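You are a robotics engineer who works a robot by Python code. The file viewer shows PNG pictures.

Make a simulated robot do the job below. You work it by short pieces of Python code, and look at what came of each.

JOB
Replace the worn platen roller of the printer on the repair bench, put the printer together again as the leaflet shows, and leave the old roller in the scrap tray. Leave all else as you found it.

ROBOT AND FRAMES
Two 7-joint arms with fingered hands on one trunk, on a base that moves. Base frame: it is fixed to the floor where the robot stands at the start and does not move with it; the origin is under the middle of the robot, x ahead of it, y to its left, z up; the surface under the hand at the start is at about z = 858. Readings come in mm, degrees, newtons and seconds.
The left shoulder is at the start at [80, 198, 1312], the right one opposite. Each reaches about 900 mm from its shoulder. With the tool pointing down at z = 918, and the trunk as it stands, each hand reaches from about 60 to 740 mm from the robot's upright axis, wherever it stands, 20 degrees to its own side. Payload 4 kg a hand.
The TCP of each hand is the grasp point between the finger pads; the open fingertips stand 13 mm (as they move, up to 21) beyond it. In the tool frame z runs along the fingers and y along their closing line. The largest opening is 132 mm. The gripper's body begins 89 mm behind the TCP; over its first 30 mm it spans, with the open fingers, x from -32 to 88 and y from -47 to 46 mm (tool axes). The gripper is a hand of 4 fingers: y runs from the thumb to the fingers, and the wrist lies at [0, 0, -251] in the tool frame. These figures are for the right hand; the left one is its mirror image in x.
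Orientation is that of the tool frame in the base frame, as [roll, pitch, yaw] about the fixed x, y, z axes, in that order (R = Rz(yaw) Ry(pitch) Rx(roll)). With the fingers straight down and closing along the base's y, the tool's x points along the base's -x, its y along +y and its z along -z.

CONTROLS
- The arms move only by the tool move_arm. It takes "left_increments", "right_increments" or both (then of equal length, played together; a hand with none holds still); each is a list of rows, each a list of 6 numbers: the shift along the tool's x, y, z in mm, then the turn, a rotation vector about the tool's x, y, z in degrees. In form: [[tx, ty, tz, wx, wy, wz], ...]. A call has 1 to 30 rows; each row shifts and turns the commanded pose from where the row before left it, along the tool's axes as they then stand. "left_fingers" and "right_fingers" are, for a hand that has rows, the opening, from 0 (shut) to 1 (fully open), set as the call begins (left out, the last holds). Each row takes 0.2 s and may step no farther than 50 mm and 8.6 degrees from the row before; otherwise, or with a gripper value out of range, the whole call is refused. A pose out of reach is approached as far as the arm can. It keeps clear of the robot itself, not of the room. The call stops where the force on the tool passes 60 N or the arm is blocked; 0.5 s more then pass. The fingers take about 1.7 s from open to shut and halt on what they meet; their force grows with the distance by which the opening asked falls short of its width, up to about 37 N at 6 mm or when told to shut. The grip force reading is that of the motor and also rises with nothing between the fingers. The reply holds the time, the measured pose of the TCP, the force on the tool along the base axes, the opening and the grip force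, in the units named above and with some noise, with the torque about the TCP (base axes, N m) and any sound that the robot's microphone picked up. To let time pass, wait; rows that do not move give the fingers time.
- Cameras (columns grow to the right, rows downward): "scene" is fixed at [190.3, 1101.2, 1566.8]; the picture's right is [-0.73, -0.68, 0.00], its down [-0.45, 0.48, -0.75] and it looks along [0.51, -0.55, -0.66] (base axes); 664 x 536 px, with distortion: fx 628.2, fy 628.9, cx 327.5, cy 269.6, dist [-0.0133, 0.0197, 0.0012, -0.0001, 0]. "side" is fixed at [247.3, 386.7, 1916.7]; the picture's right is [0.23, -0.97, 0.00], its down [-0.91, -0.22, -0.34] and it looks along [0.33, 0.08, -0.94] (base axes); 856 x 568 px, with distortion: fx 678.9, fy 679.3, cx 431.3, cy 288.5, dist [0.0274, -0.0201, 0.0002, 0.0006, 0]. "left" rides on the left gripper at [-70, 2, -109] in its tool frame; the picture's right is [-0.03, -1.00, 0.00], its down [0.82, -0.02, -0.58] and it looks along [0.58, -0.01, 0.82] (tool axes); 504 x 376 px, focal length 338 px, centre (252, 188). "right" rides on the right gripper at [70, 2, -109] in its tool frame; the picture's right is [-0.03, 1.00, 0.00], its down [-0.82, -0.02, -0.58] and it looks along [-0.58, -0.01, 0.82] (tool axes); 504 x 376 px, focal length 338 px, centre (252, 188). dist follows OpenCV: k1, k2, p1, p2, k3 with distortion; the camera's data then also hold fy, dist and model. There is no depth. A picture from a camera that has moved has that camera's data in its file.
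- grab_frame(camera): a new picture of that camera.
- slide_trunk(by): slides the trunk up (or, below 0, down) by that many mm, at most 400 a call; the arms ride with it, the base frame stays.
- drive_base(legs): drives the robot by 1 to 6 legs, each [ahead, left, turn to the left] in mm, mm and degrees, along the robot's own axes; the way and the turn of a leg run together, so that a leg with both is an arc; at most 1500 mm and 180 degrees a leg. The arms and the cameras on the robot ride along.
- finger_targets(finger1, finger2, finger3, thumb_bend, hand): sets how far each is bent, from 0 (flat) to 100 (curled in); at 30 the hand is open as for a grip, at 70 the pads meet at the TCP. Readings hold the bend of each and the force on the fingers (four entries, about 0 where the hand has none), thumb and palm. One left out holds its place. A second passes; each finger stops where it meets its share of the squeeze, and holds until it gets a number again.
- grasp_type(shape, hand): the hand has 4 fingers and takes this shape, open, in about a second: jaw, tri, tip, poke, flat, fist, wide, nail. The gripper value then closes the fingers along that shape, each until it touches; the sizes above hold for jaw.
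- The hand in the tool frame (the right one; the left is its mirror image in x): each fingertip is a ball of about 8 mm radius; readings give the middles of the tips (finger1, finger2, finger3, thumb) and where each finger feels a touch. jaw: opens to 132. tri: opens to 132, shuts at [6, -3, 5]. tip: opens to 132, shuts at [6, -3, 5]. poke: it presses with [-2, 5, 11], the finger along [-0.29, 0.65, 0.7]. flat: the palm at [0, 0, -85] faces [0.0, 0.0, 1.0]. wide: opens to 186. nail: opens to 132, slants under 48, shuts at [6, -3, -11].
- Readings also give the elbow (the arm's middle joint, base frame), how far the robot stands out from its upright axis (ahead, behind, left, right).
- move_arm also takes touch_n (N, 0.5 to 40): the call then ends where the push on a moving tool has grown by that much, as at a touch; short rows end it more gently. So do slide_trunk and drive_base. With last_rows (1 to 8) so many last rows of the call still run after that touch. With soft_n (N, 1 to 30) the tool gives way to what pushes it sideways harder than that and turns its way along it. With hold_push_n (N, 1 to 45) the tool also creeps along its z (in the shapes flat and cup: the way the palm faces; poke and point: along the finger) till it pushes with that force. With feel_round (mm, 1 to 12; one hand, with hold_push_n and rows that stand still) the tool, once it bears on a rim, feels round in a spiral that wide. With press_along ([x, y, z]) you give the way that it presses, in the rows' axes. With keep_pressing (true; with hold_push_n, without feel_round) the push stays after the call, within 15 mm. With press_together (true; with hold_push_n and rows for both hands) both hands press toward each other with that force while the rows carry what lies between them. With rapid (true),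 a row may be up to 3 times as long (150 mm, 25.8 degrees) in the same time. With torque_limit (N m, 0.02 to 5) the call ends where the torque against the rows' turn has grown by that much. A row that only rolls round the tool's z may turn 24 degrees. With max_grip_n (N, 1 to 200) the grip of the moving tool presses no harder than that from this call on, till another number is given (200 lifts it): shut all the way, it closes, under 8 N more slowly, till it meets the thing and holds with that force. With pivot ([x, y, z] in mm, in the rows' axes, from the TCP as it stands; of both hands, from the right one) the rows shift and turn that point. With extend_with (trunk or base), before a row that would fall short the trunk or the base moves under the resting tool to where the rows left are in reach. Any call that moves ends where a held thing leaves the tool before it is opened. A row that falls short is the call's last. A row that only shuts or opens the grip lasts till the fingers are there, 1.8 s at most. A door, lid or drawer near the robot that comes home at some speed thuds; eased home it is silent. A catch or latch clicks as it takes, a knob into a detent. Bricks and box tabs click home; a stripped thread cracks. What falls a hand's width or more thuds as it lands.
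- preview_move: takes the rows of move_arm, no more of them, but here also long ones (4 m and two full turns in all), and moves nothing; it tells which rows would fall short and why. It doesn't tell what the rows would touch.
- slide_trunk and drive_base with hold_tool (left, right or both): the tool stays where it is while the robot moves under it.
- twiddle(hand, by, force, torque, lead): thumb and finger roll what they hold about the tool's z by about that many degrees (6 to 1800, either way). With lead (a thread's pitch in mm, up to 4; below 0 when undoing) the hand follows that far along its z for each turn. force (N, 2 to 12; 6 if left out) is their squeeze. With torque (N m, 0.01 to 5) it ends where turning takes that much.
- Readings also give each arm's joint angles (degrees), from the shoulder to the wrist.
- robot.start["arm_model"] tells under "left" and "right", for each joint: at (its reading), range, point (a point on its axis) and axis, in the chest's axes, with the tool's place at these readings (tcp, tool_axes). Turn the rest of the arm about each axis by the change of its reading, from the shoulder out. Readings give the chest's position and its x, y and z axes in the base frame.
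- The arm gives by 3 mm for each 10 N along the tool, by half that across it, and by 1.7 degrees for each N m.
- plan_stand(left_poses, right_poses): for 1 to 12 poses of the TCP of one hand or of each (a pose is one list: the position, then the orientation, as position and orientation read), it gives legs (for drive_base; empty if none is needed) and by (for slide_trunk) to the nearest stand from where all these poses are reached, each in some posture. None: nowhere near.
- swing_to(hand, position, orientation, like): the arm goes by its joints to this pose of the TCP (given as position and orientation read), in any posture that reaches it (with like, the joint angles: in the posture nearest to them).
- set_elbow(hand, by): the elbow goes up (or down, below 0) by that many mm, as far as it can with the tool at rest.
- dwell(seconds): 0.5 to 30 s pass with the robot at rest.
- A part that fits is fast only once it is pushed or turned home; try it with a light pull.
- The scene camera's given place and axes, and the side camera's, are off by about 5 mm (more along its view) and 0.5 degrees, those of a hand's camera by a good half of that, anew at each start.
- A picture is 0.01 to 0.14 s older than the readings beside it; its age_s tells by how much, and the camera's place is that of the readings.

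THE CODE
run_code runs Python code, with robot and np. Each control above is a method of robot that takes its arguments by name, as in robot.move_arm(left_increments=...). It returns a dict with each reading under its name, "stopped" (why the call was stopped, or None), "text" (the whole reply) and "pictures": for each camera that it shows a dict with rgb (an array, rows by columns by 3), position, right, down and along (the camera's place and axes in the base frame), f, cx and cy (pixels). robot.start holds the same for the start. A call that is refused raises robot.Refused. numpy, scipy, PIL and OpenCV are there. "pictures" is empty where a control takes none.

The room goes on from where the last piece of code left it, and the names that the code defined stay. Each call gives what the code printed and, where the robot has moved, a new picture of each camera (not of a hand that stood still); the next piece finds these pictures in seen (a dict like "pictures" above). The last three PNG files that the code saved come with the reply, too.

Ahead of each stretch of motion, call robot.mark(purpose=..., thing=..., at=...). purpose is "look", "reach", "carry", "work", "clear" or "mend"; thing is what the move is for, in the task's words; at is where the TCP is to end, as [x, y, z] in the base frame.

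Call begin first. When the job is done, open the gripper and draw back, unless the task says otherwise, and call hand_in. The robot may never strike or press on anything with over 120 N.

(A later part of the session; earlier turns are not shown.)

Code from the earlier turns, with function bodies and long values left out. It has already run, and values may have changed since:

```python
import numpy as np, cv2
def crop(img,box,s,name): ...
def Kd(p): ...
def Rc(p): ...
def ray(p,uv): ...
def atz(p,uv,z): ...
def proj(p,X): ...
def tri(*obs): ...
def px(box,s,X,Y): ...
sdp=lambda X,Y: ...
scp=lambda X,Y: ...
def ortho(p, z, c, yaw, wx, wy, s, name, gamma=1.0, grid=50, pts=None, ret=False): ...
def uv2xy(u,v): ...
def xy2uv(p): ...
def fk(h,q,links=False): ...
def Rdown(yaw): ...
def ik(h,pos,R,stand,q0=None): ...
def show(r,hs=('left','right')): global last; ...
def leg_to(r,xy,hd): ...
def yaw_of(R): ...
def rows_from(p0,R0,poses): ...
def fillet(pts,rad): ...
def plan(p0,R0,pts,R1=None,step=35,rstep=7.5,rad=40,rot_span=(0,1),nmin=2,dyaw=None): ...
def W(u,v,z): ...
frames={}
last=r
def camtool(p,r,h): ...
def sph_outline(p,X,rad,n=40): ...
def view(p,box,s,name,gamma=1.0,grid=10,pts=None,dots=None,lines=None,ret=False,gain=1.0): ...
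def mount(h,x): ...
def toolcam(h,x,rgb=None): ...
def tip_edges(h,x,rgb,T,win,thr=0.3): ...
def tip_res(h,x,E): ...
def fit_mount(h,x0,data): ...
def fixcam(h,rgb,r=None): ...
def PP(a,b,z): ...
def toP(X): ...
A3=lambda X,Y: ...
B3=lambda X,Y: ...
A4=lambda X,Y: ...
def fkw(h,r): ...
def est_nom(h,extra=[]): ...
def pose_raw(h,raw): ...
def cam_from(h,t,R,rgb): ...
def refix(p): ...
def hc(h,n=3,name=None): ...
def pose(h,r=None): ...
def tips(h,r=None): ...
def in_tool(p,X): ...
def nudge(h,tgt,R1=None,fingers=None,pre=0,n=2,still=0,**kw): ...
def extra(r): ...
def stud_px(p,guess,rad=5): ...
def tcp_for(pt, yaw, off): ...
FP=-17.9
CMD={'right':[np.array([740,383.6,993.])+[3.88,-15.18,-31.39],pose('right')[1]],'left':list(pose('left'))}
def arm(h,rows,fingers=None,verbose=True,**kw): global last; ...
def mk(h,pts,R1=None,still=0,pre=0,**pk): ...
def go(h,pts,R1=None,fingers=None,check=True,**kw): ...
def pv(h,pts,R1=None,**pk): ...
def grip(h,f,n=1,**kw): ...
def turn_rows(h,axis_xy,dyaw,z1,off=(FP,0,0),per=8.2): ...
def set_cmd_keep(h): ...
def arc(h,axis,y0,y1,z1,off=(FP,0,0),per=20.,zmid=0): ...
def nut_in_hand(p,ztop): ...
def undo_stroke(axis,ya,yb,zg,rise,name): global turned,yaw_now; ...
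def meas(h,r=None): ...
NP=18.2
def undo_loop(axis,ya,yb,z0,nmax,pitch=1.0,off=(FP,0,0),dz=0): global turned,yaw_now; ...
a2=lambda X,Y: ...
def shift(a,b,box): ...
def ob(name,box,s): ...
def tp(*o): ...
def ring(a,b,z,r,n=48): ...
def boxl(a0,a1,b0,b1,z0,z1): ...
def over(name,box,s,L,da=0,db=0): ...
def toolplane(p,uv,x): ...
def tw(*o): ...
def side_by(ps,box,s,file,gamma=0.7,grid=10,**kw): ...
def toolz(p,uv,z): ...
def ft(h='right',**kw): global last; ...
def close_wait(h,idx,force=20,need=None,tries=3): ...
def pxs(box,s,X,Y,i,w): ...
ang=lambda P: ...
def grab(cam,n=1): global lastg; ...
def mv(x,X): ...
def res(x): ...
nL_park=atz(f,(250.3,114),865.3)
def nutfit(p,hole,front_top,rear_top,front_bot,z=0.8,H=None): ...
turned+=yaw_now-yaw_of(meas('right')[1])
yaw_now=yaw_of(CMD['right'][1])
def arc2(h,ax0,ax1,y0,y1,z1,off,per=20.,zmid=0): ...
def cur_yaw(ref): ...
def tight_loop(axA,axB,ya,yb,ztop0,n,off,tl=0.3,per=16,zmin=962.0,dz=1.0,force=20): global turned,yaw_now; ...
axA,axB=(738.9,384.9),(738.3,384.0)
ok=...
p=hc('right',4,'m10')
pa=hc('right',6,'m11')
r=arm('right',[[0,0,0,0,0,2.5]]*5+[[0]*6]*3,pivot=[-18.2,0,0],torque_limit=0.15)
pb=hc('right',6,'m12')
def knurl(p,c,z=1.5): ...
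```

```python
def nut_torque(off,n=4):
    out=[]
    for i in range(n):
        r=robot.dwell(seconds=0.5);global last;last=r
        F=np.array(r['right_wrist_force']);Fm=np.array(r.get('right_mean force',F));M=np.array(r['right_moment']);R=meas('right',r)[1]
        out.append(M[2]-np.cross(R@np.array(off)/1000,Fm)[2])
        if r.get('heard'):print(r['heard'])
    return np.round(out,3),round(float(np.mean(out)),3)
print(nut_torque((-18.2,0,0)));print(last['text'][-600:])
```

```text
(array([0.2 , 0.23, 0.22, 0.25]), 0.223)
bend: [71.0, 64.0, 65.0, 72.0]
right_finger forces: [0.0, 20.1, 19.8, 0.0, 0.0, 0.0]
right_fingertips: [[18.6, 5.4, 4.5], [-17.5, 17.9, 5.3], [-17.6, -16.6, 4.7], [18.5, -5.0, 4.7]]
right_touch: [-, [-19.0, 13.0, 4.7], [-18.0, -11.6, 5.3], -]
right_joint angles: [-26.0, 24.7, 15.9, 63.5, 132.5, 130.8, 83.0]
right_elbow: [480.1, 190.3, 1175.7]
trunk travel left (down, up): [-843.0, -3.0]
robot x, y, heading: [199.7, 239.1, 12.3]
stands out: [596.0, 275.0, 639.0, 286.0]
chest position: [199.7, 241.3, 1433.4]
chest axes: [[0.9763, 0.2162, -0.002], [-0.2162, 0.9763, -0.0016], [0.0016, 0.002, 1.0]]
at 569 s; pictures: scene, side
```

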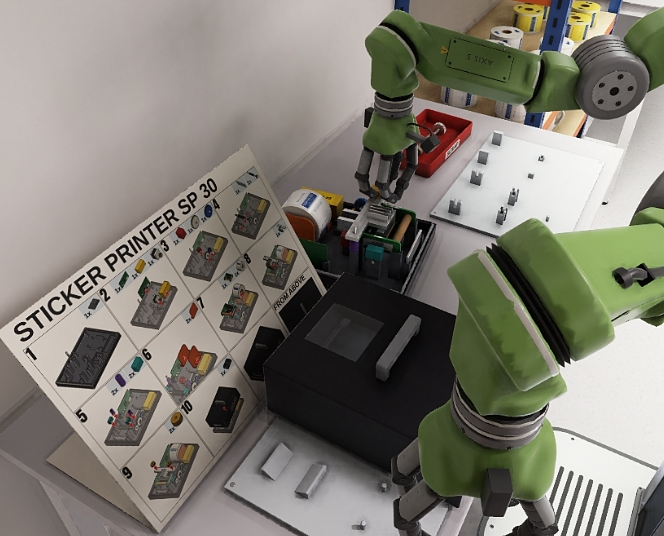

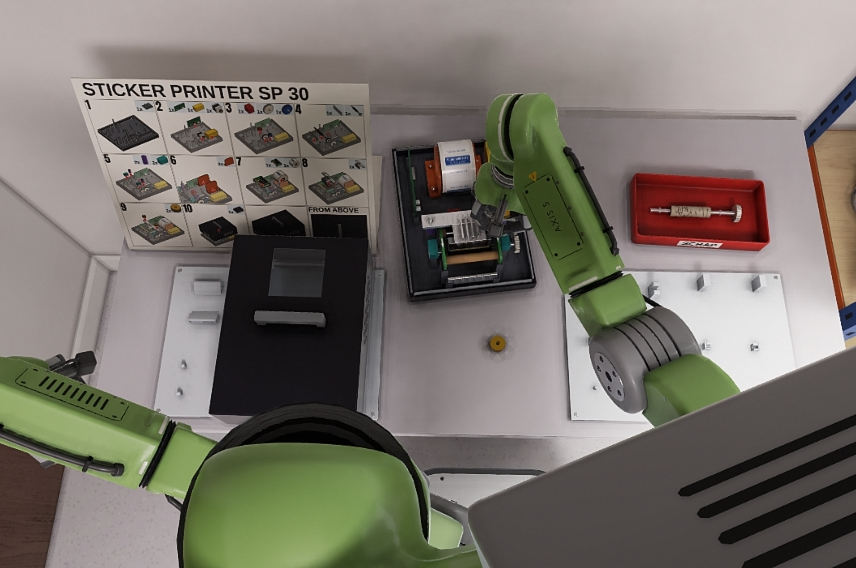

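```python
pa=hc('right',6,'m13')
r=arm('right',[[0]*6]*2+[[0,0,0,0,0,1.25]]*4+[[0]*6]*2,0.0,pivot=[-18.2,0,0],torque_limit=0.14,max_grip_n=30)
pb=hc('right',6,'m14');print(r.get('heard'))
side_by([pa,pb],(215,160,295,240),7.5,'c.png',gamma=0.8)
print(knurl(pa,(255.3,207.2)),knurl(pb,(255.3,207.2)),[yaw_of(frames[k]['R']).round(1) for k in ['m11','m12','m13','m14']])
F=np.array(r['right_mean force']);print(r['right_moment'][2]-np.cross(meas('right')[1]@np.array([-0.0182,0,0]),F)[2])
```

```text
t576.1 right at [720.64 385.28 962.92] yaw -7.3 tilt [0.04 0.31] err [ 0.1  -0.45  1.02] F [-2.9  1.  -0.9] mean [-2.07, 1.2, -1.58] M [0.02, 0.04, 0.28] w 7.4 ff [0.0, 28.7, 27.7, 0.0, 0.0] j [-26, 25, 15, 64, 133, 130, 89]
   tips [[18.0, 5.2, 3.1], [-17.5, 17.9, 5.3], [-18.4, -15.9, 4.6], [18.0, -4.5, 2.9]] touch [None, [-19.2, 13.4, 5.0], [-18.6, -11.1, 4.4], None]
None
[(30, np.float64(-2.1)), (30, np.float64(-2.1))] [(30, np.float64(-2.1)), (30, np.float64(-2.9))] [np.float64(10.2), np.float64(-2.0), np.float64(-2.1), np.float64(-7.3)]
0.26308888655275187
at 581 s; pictures: scene, right, side, c.png
```

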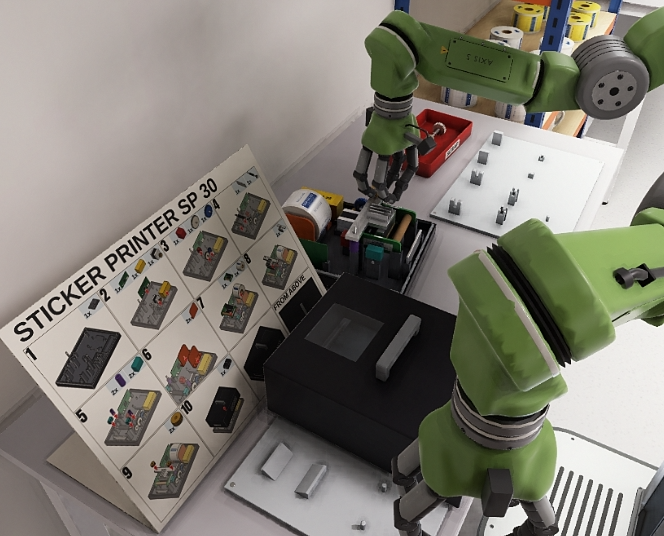

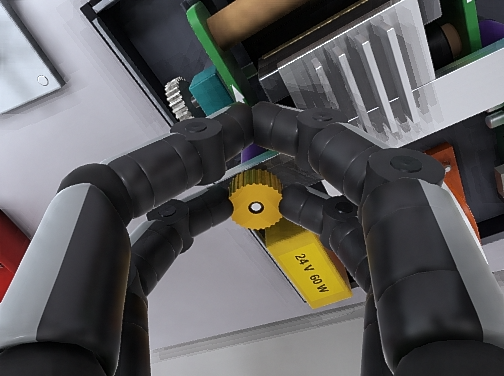

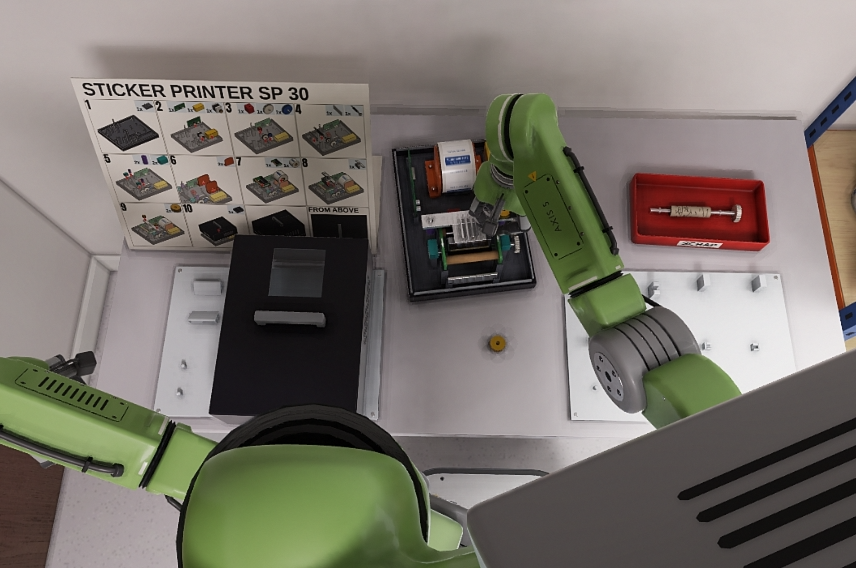

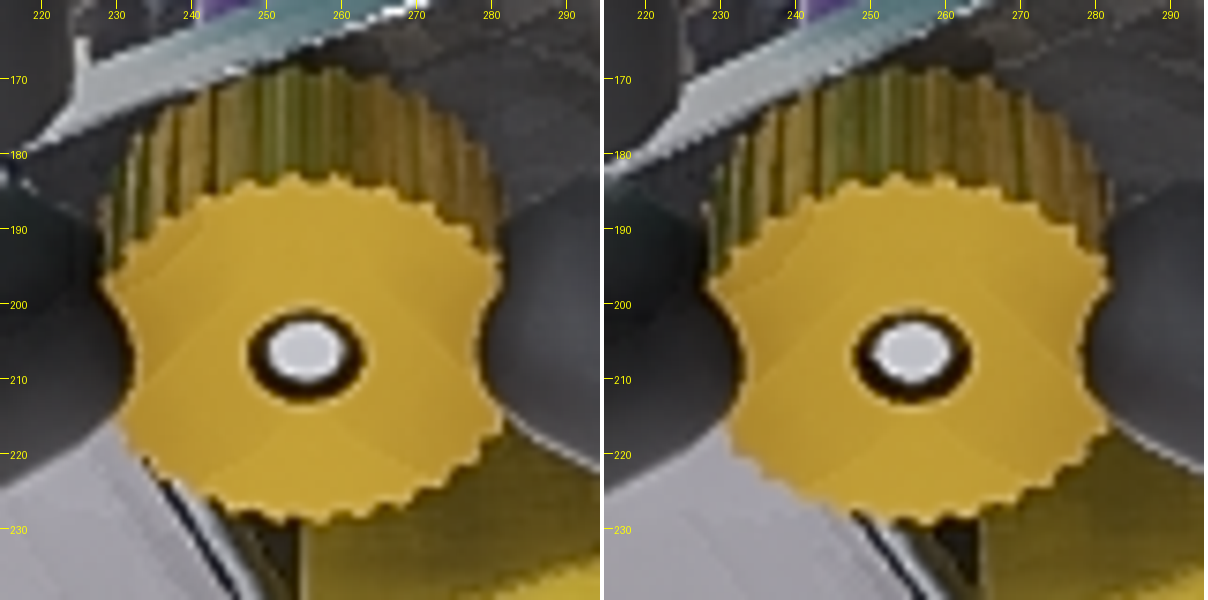

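```python
p0=CMD['right'][0].copy()
robot.mark(purpose='clear',thing='right thumb nut',at=[float(p0[0]),float(p0[1]),990.])
r=grip('right',0.25,n=3)
hc('right',8,'m15')
T=tcp_for([nL_park[0],nL_park[1],866.0],110,(NP,0,0))
robot.mark(purpose='reach',thing='left thumb nut',at=[float(x) for x in T])
r=go('right',[[p0[0],p0[1],1000],[T[0]+15,T[1],975],[T[0],T[1],930],[T[0],T[1],881]],Rdown(110),step=26,rad=25,rot_span=(0.12,0.85))
p=hc('right',4,'q1')
side_by([frames['r9'],frames['m15']],(235,185,275,225),14,'a.png',gamma=0.8)
view(p,(205,55,300,145),9,'b.png',gamma=0.8)
```

```text
t583.5 right at [721.78 384.1  963.18] yaw -7.7 tilt [0.13 0.44] err [ 1.24 -1.63  1.28] F [ 1.9 -1.6  1.2] mean [-0.69, -0.36, 0.28] M [0.05, 0.04, -0.01] w 32.7 ff [2.7, 0.0, 0.0, 0.1, 0.0] j [-26, 25, 15, 64, 133, 130, 89]
   tips [[18.1, 22.4, 5.1], [-18.3, 24.0, 4.8], [-18.1, -25.7, 4.6], [18.6, -23.9, 4.8]] touch [[20.7, 32.1, 6.3], None, None, None]
t589.5 right at [546.25 362.89 882.15] yaw 109.7 tilt [-0.21 -0.04] err [-0.3   0.74  1.15] F [0.4 0.2 0.3] mean None M [0.01, 0.01, 0.01] w 33.1 ff [0.0, 0.0, 0.0, 0.1, 0.0] j [-40, -10, 33, 75, 138, 122, -9]
at 590 s; pictures: scene, right, side, a.png, b.png
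```

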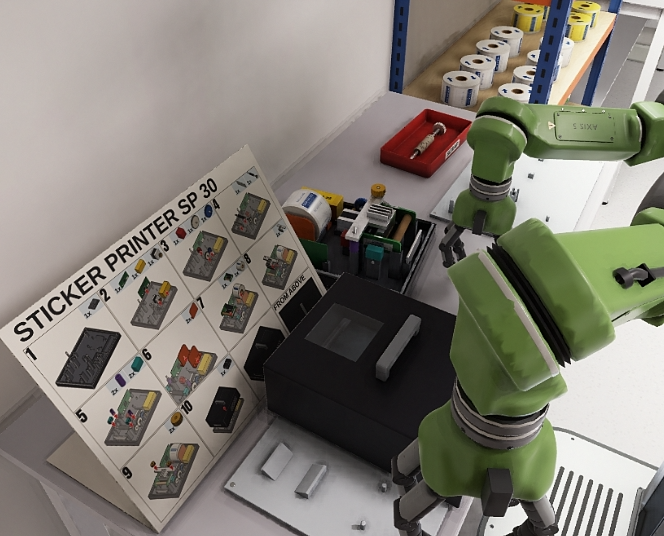

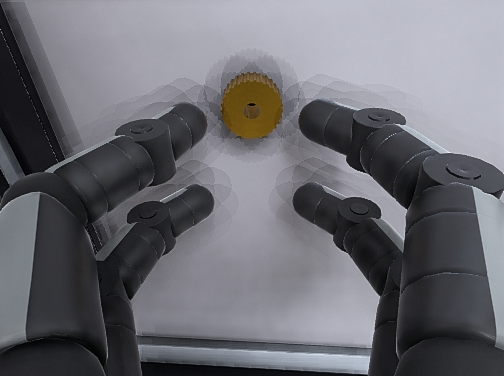

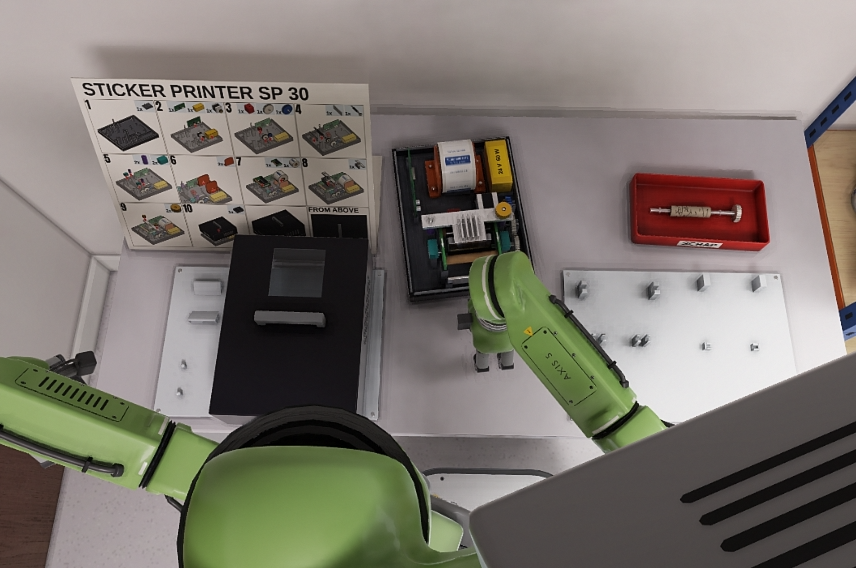

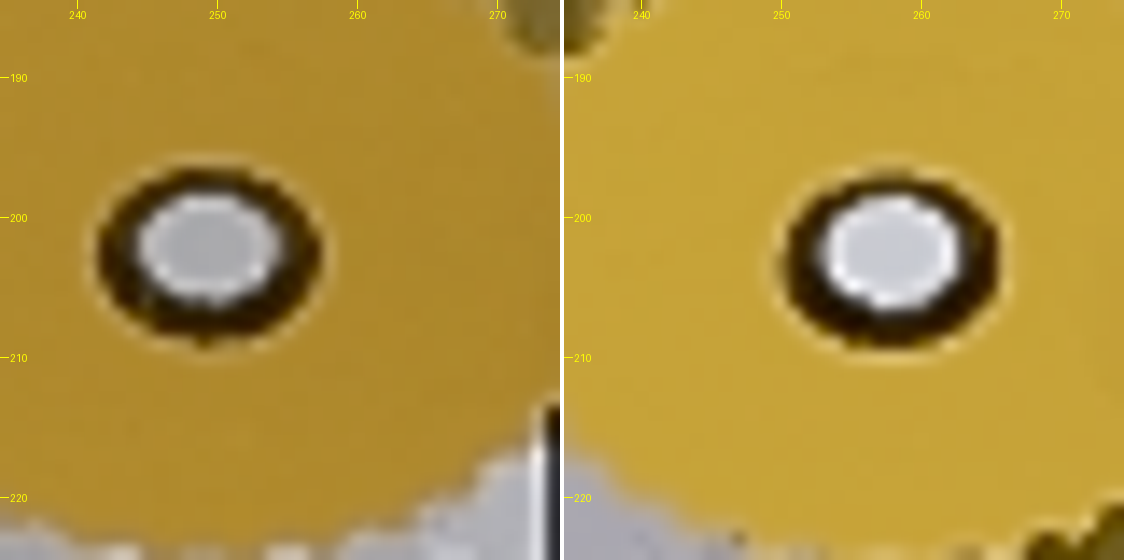

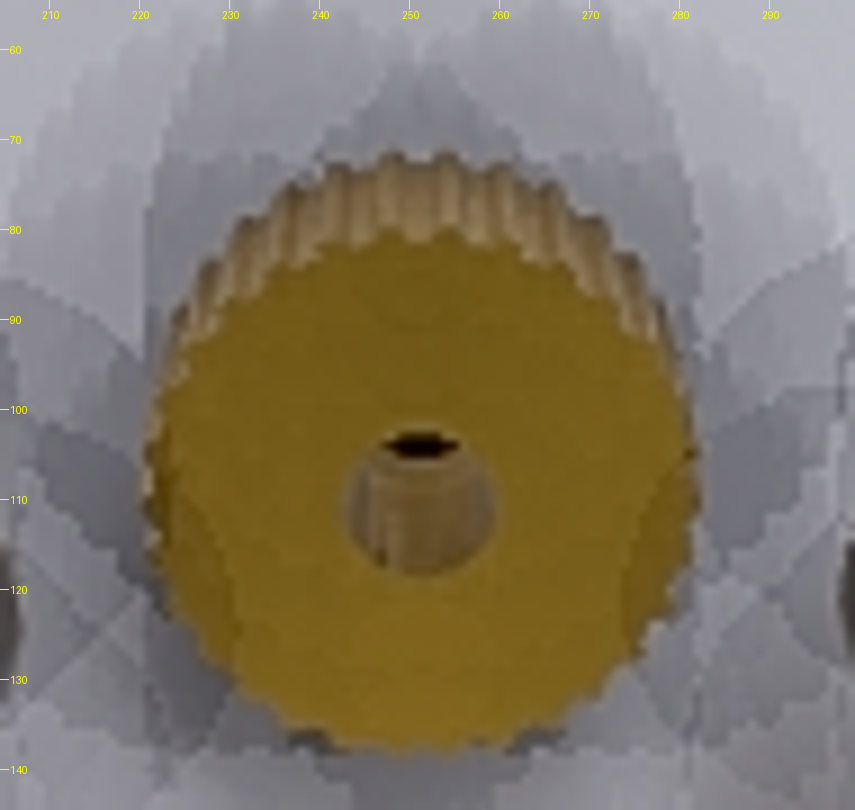

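```python
q1=frames['q1'];d=toolz(q1,(251.2,110.5),882.1-865.0);print(d)
c0,R0=CMD['right'];T=c0+R0@np.array([d[0]-NP,d[1],0]);T[:2]+=0.5*(meas('right')[0]-c0)[:2];T[2]=865.2
r=go('right',[[T[0],T[1],873],T],step=7,rad=3)
p=hc('right',3,'q2')
r=close_wait('right',(0,4),force=20)
print(r['right_finger forces'],r['right_width'],r['right_touch'],r['right_wrist_force'],meas('right')[0])
p=hc('right',4,'q3')
side_by([frames['q2'],p],(205,70,300,165),6,'a.png',gamma=0.8)
```

```text
[18.1   0.24 17.1 ]
t590.6 right at [544.88 362.48 865.8 ] yaw 109.7 tilt [-0.28 -0.04] err [-1.22 -0.15  0.6 ] F [ 0.9 -0.1 -0.1] mean None M [0.0, 0.0, -0.02] w 33.1 ff [0.0, 0.1, 0.1, 0.1, 0.0] j [-40, -9, 31, 74, 140, 118, -7]
[11.9, 0.0, 0.0, 0.1, 12.0, 0.1] 13.3 [[17.5, 11.2, 5.3], None, None, [16.1, -12.8, 5.1]] [0.3, 0.5, -0.1] [545.   362.78 865.67]
at 594 s; pictures: scene, right, side, a.png
```

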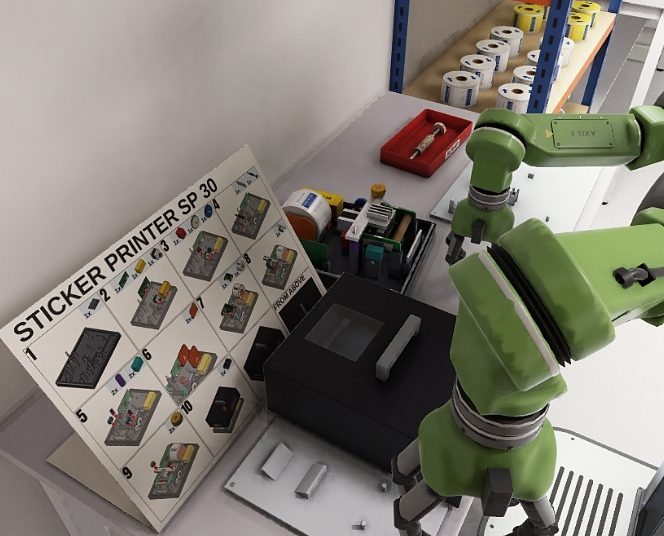

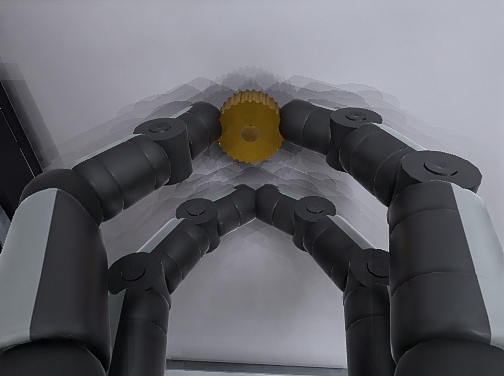

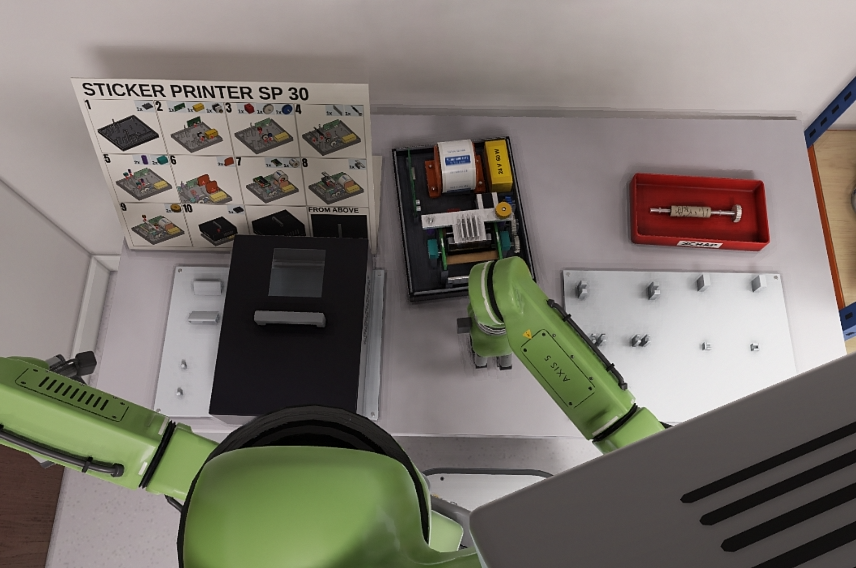

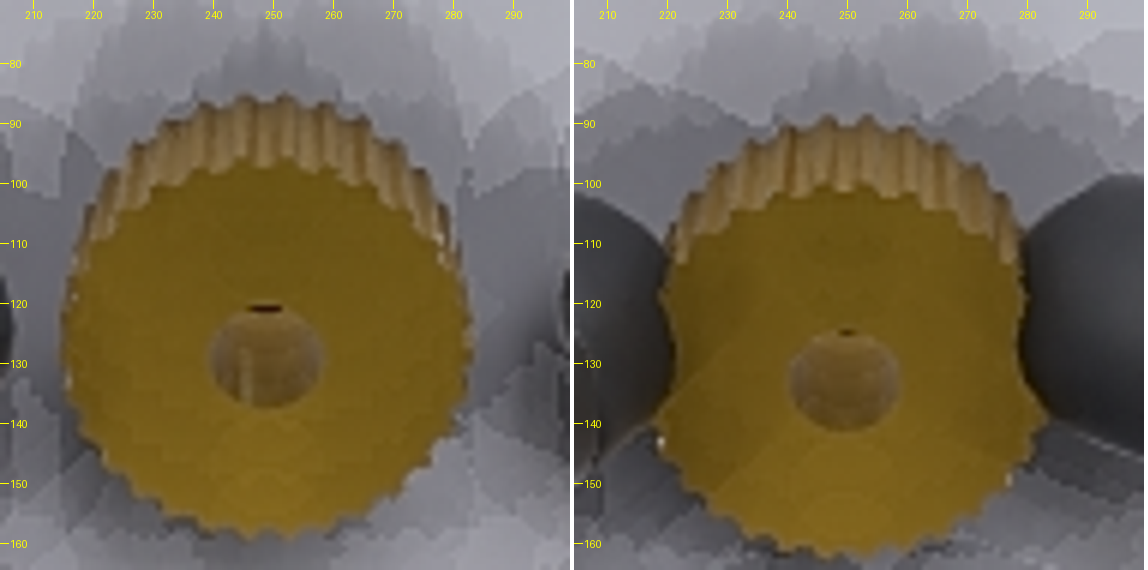

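```python
q3=frames['q3'];d=toolz(q3,(249.5,133),1.0);print(d)
SL=np.array([698.7,492.5]);offL=(d[0],d[1],0)
T=tcp_for([SL[0],SL[1],1012],210,offL)
robot.mark(purpose='carry',thing='left thumb nut',at=[float(T[0]),float(T[1]),965.])
p0=CMD['right'][0]
r=go('right',[[p0[0],p0[1],950],[T[0]-45,T[1]-35,1016],T],Rdown(210),step=22,rad=40,rot_span=(0.12,0.95))
p=hc('right',6,'q4')
view(p,(195,45,315,170),8,'a.png',gamma=0.8)
```

```text
[16.28 -0.39  1.  ]
t598.3 right at [ 685.9   485.26 1013.13] yaw -149.8 tilt [ 0.04 -0.14] err [1.1  1.23 1.13] F [ 0.  -0.4  0.2] mean None M [-0.02, 0.03, 0.02] w 13.7 ff [16.9, 0.1, 0.0, 0.1, 17.0] j [-36, 29, 38, 32, 137, 123, -114]
   tips [[18.7, 16.8, 4.8], [-18.6, 5.7, 3.7], [-18.3, -3.7, 3.7], [18.7, -17.1, 3.5]] touch [[17.2, 12.3, 5.4], None, None, [17.0, -12.5, 4.3]]
at 598 s; pictures: scene, right, side, a.png
```

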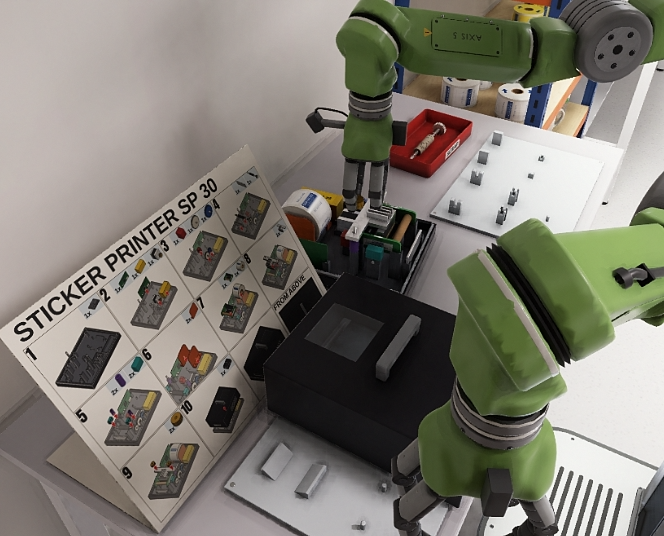

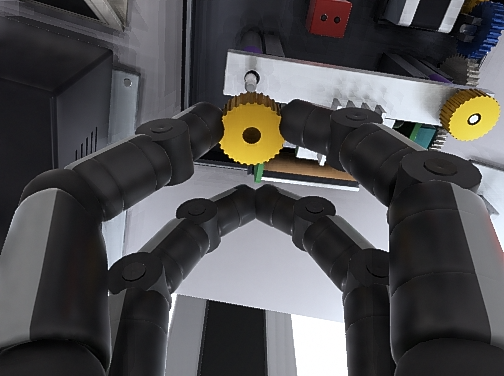

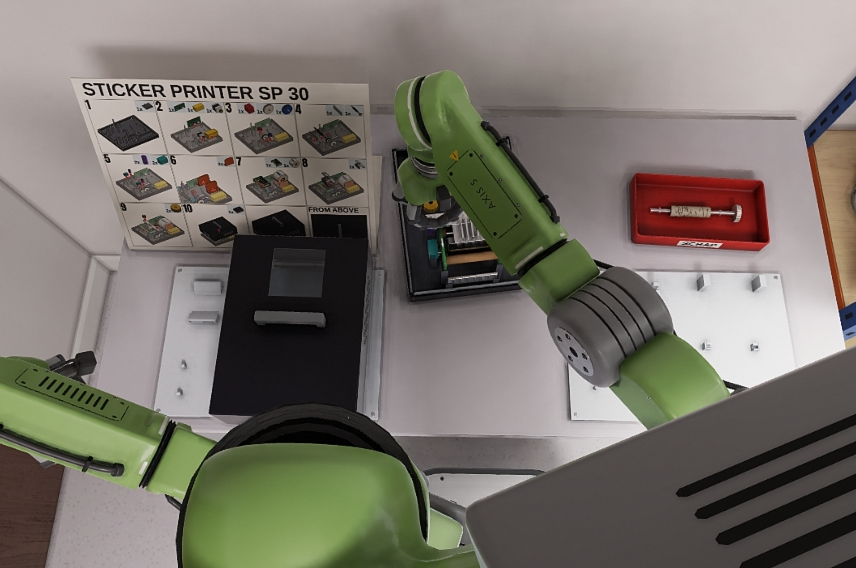

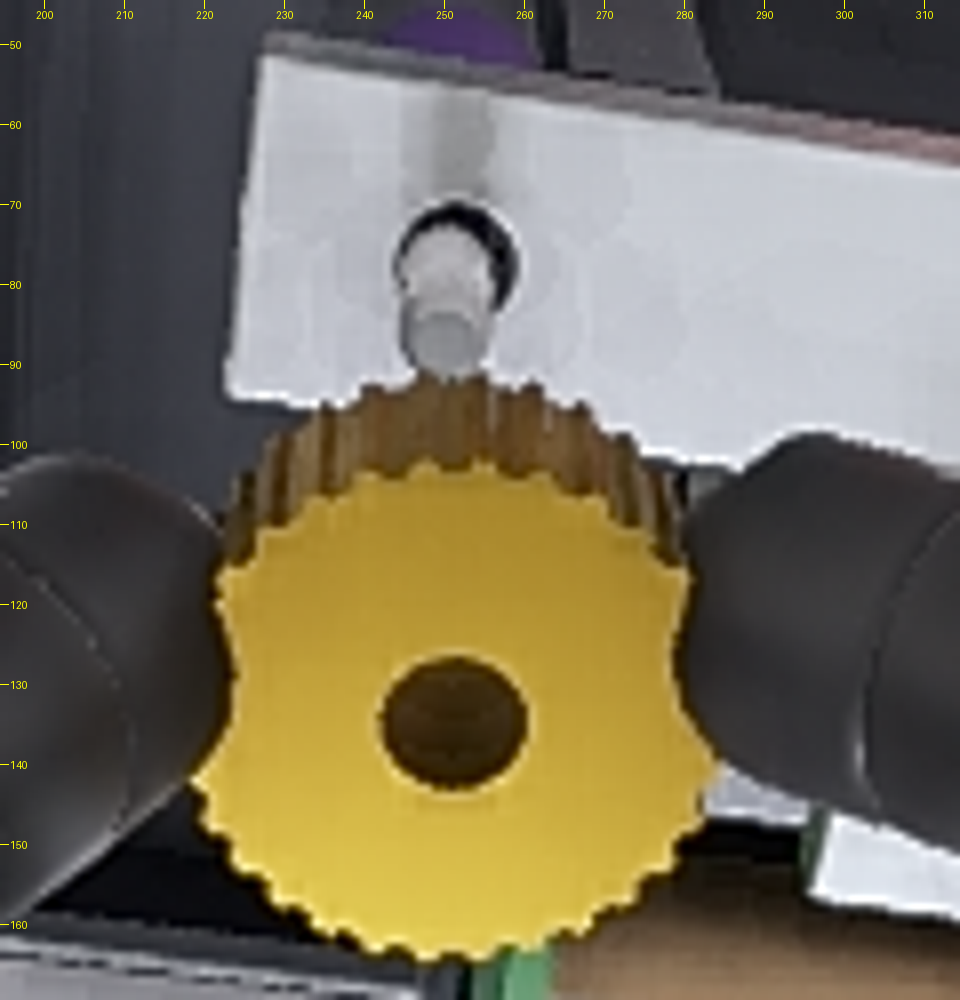

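```python
q4=frames['q4'];z4=(1013.1+q4['t'][2])/2
s4=toolz(q4,(250.0,87.6),z4-959.5);n4=toolz(q4,(251.3,134.8),1.0);print(s4,n4)
nutfit(frames['q2'],(248.8,129),(248.8,95.3),(249,159),(248.8,85),z=1.0)
nutfit(q4,(251.3,134.8),(251.3,102),(251,164.7),(251.3,90.5),z=1.0)
dd=s4-n4;print(dd)
c0,R0=CMD['right'];T=c0+R0@np.array([dd[0],dd[1],0]);T[:2]+=0.5*(meas('right')[0]-c0)[:2];T[2]=976.5
r=go('right',[[T[0],T[1],995],T],step=10,rad=5)
p=hc('right',6,'q5')
view(p,(195,45,315,170),8,'a.png',gamma=0.8)
```

```text
[14.86 -0.53 53.46] [15.54  0.23  1.  ]
[array([17.85, -0.58,  1.  ]), np.float64(12.29), np.float64(12.33), (12, np.float64(-0.52)), (13, np.float64(-0.85)), (14, np.float64(-1.19))]
[array([15.54,  0.23,  1.  ]), np.float64(12.24), np.float64(12.56), (12, np.float64(-0.24)), (13, np.float64(-0.59)), (14, np.float64(-0.94))]
[-0.68 -0.76 52.46]
t599.7 right at [685.54 485.09 976.5 ] yaw -149.9 tilt [ 0.06 -0.09] err [ 1.03 -0.02  0.  ] F [-0.8  1.  -0.5] mean None M [0.01, 0.01, -0.03] w 13.7 ff [16.8, 0.1, 0.0, 0.0, 17.1] j [-37, 30, 32, 32, 141, 116, -110]
   tips [[18.7, 16.8, 4.8], [-18.6, 5.7, 3.7], [-18.3, -3.7, 3.7], [18.7, -17.1, 3.5]] touch [[17.1, 12.3, 4.6], None, None, [17.1, -11.8, 4.7]]
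at 600 s; pictures: scene, right, side, a.png
```

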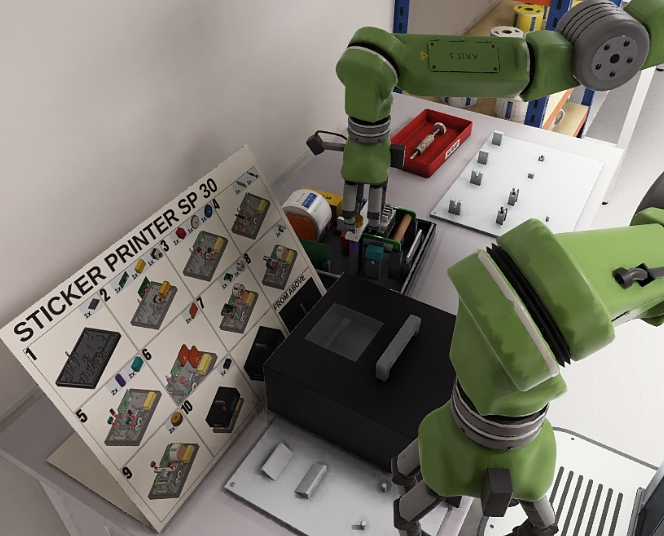

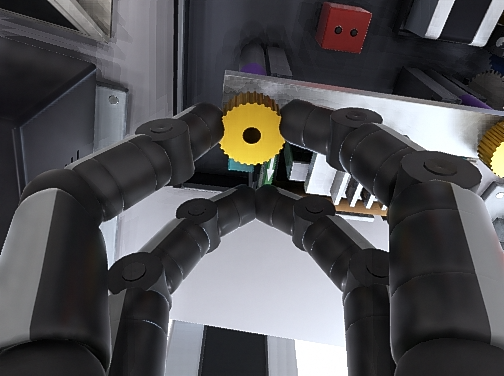

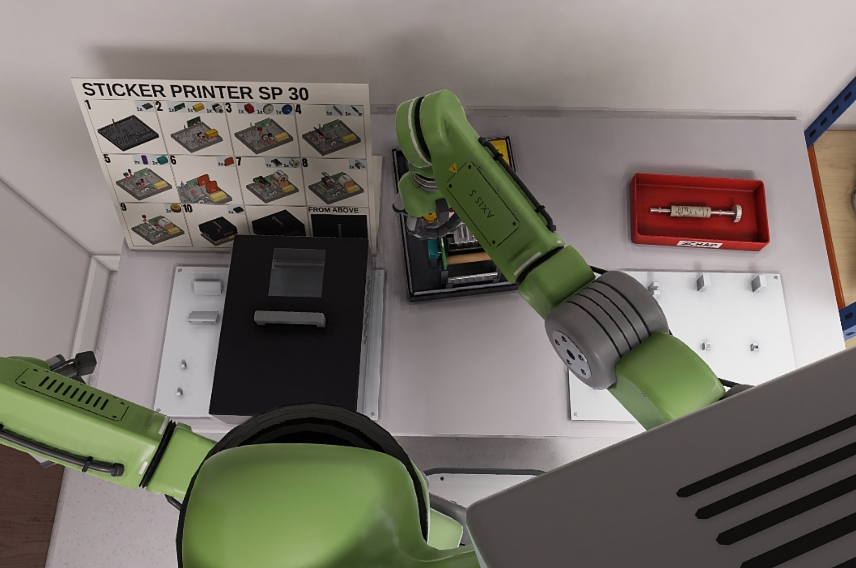

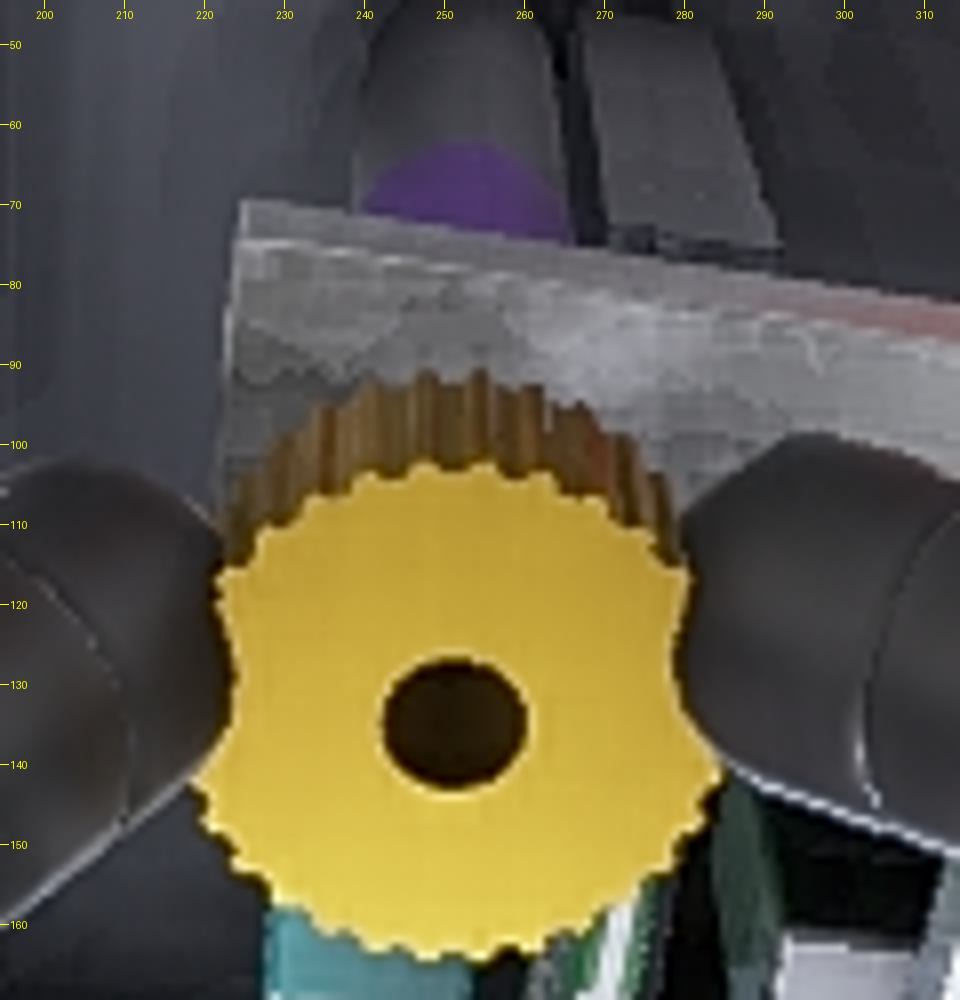

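```python
q5=frames['q5'];z5=(976.5+q5['t'][2])/2
sh=[]
for a,b,z in [((227.3,51.3),(223.9,74.2),946),((227.7,48.3),(224.6,69.3),940)]:
    A=toolz(q4,a,z4-z);B=toolz(q5,b,z5-z);print((B-A).round(2));sh.append(B-A)
s5=s4+np.mean(sh,0);n5=toolz(q5,(251.4,135),1.0)+[0.2,0,0];dd=s5-n5;print(s5,n5,dd)
c0,R0=CMD['right'];T=c0+R0@np.array([dd[0],dd[1],0])
if np.hypot(*dd[:2])<2:
    robot.mark(purpose='work',thing='left thumb nut',at=[float(T[0]),float(T[1]),962.])
    r=go('right',[[T[0],T[1],975.5],[T[0],T[1],960.5]],step=1.5,rad=0.2,touch_n=2)
    p=hc('right',6,'q6');print(r.get('heard'))
    side_by([q5,p],(205,60,305,175),6,'c.png',gamma=0.8)
```

```text
[ -0.33   0.77 -36.35]
[ -0.12   0.83 -36.35]
[14.64  0.26 17.1 ] [15.66  0.26  1.  ] [-1.03 -0.   16.1 ]
t602.2 right at [684.44 484.92 968.01] yaw -149.9 tilt [ 0.06 -0.19] err [0.56 0.32 7.51] F [ 1.2 -0.5  0.1] mean None M [-0.02, -0.03, -0.01] w 13.7 ff [17.2, 0.0, 0.0, 0.0, 16.8] j [-37, 30, 31, 33, 142, 115, -109]
   STOP stopped in row 10 (right hand): the force on the tool changed by as much as was asked; the commanded pose now lies on the row's line, as far along as the tool got
   tips [[18.7, 16.8, 4.8], [-18.6, 5.7, 3.7], [-18.3, -3.7, 3.7], [18.7, -17.1, 3.5]] touch [[17.2, 11.2, 5.3], None, None, [16.6, -13.0, 3.6]]
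None
at 602 s; pictures: scene, right, side, c.png
```

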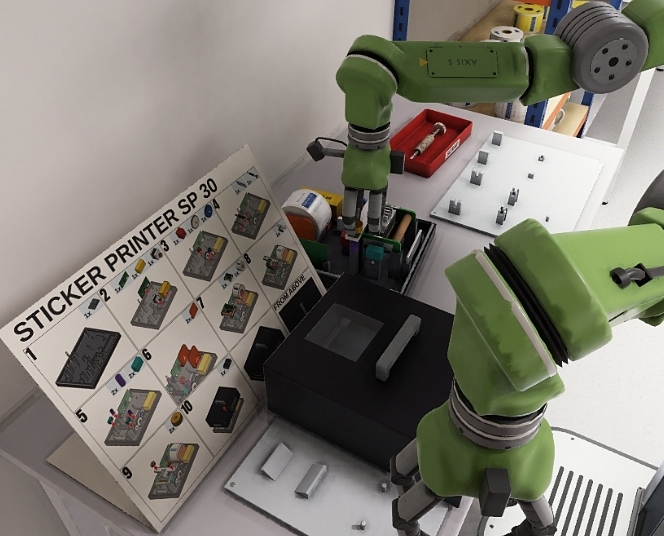

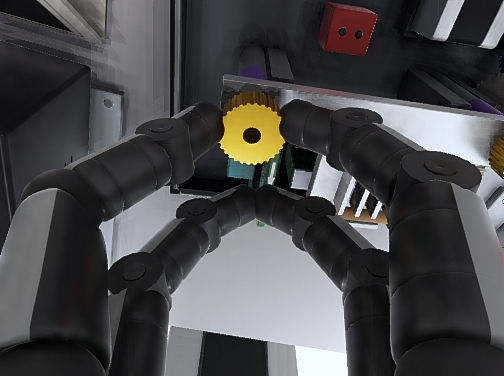

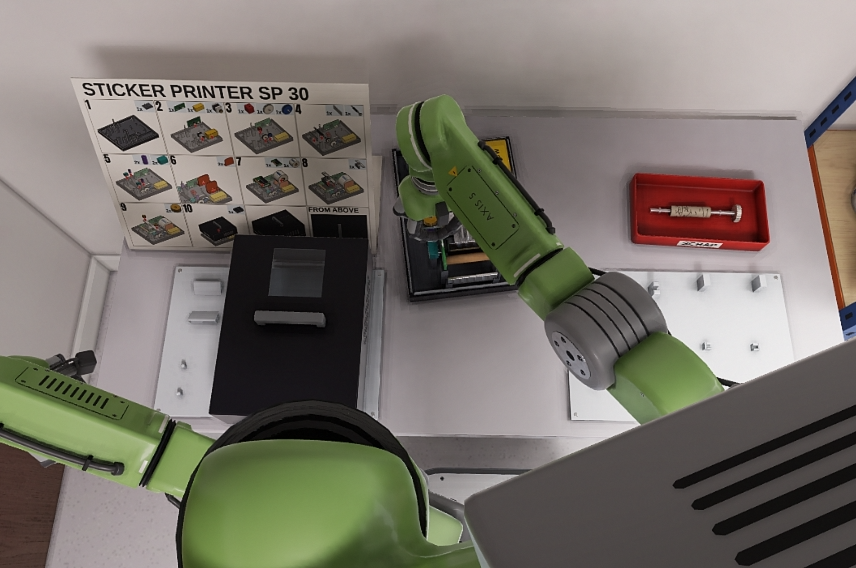

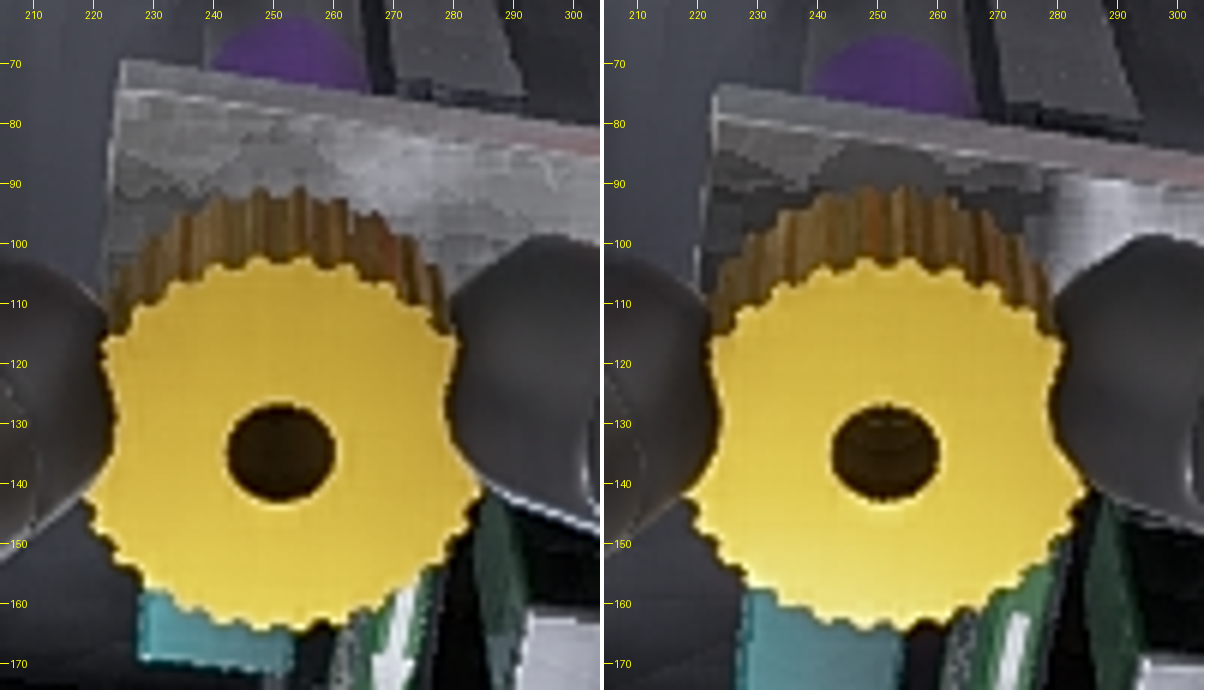

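```python
c0,R0=CMD['right']
r=go('right',[[c0[0],c0[1],962.0]],step=1.0,touch_n=3)
p=hc('right',6,'q7');print(r.get('heard'))
side_by([frames['q6'],p],(205,60,305,175),6,'c.png',gamma=0.6)
```

```text
t604.3 right at [685.3  484.43 965.59] yaw -149.9 tilt [ 0.17 -0.12] err [ 0.86 -0.49  3.59] F [ 1.5 -0.2  1.4] mean None M [-0.01, -0.01, -0.06] w 13.7 ff [18.1, 0.0, 0.0, 0.0, 16.9] j [-37, 30, 30, 32, 142, 114, -108]
   tips [[18.7, 16.8, 4.8], [-18.6, 5.7, 3.7], [-18.3, -3.7, 3.7], [19.7, -15.7, 4.1]] touch [[17.1, 12.4, 4.6], None, None, [16.7, -12.4, 3.8]]
None
at 604 s; pictures: scene, side, c.png
```

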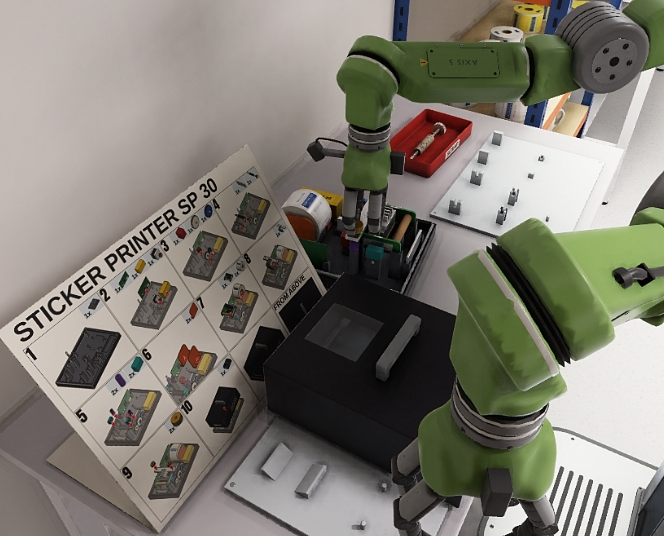

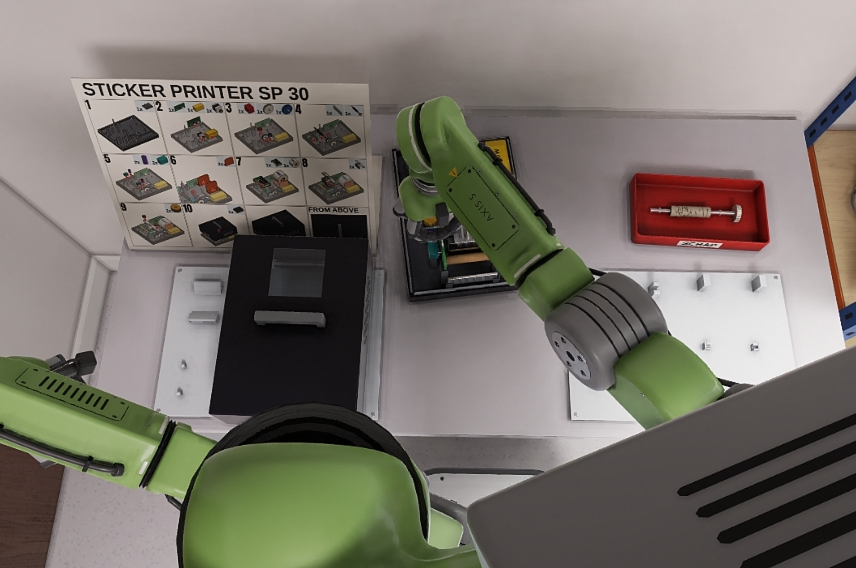

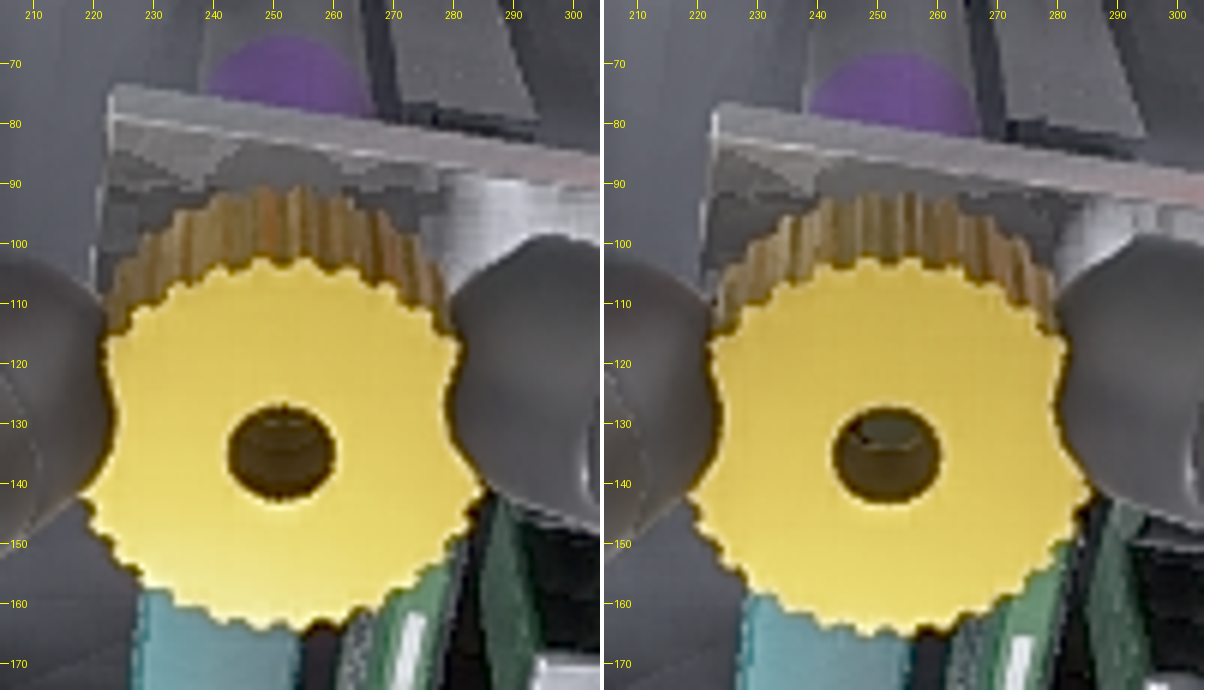

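```python
t,R=meas('right'); offL=(15.45,0.3,0); axA=(t+R@np.array(offL))[:2]; axB=axA+[0.3,-0.4]; print(axA, CMD['right'][0])
yaw_now=cur_yaw(210); turned=0
rows=arc2('right',axA,axB,yaw_now,-25,963.4,offL,per=14)
print(robot.preview_move(right_increments=rows)['text'].split('\n')[0])
r=arm('right',rows+[[0]*6]*2,rapid=True,torque_limit=0.25)
turned+=210-yaw_of(meas('right')[1]);yaw_now=cur_yaw(-25)
p=hc('right',4,'q8');print(turned,r.get('heard'))
side_by([frames['q7'],p],(205,60,305,175),6,'c.png',gamma=0.6)
```

```text
[698.82 491.91] [684.65 484.79 962.9 ]
every row is in reach
t608.3 right at [712.06 486.05 964.89] yaw -25.3 tilt [-0.13  0.29] err [-0.93  1.34  1.49] F [-1.3  3.1  0.3] mean [-1.68, 3.27, 0.13] M [0.05, 0.01, -0.03] w 13.8 ff [19.1, 0.1, 0.0, 0.1, 17.5] j [-34, 44, 4, 46, 142, 116, 124]
   tips [[18.7, 16.8, 4.8], [-18.6, 5.7, 3.7], [-18.3, -3.7, 3.7], [19.7, -15.7, 4.1]] touch [[17.3, 11.4, 5.1], None, None, [16.9, -12.6, 4.1]]
235.30259214514962 None
at 608 s; pictures: scene, right, side, c.png
```

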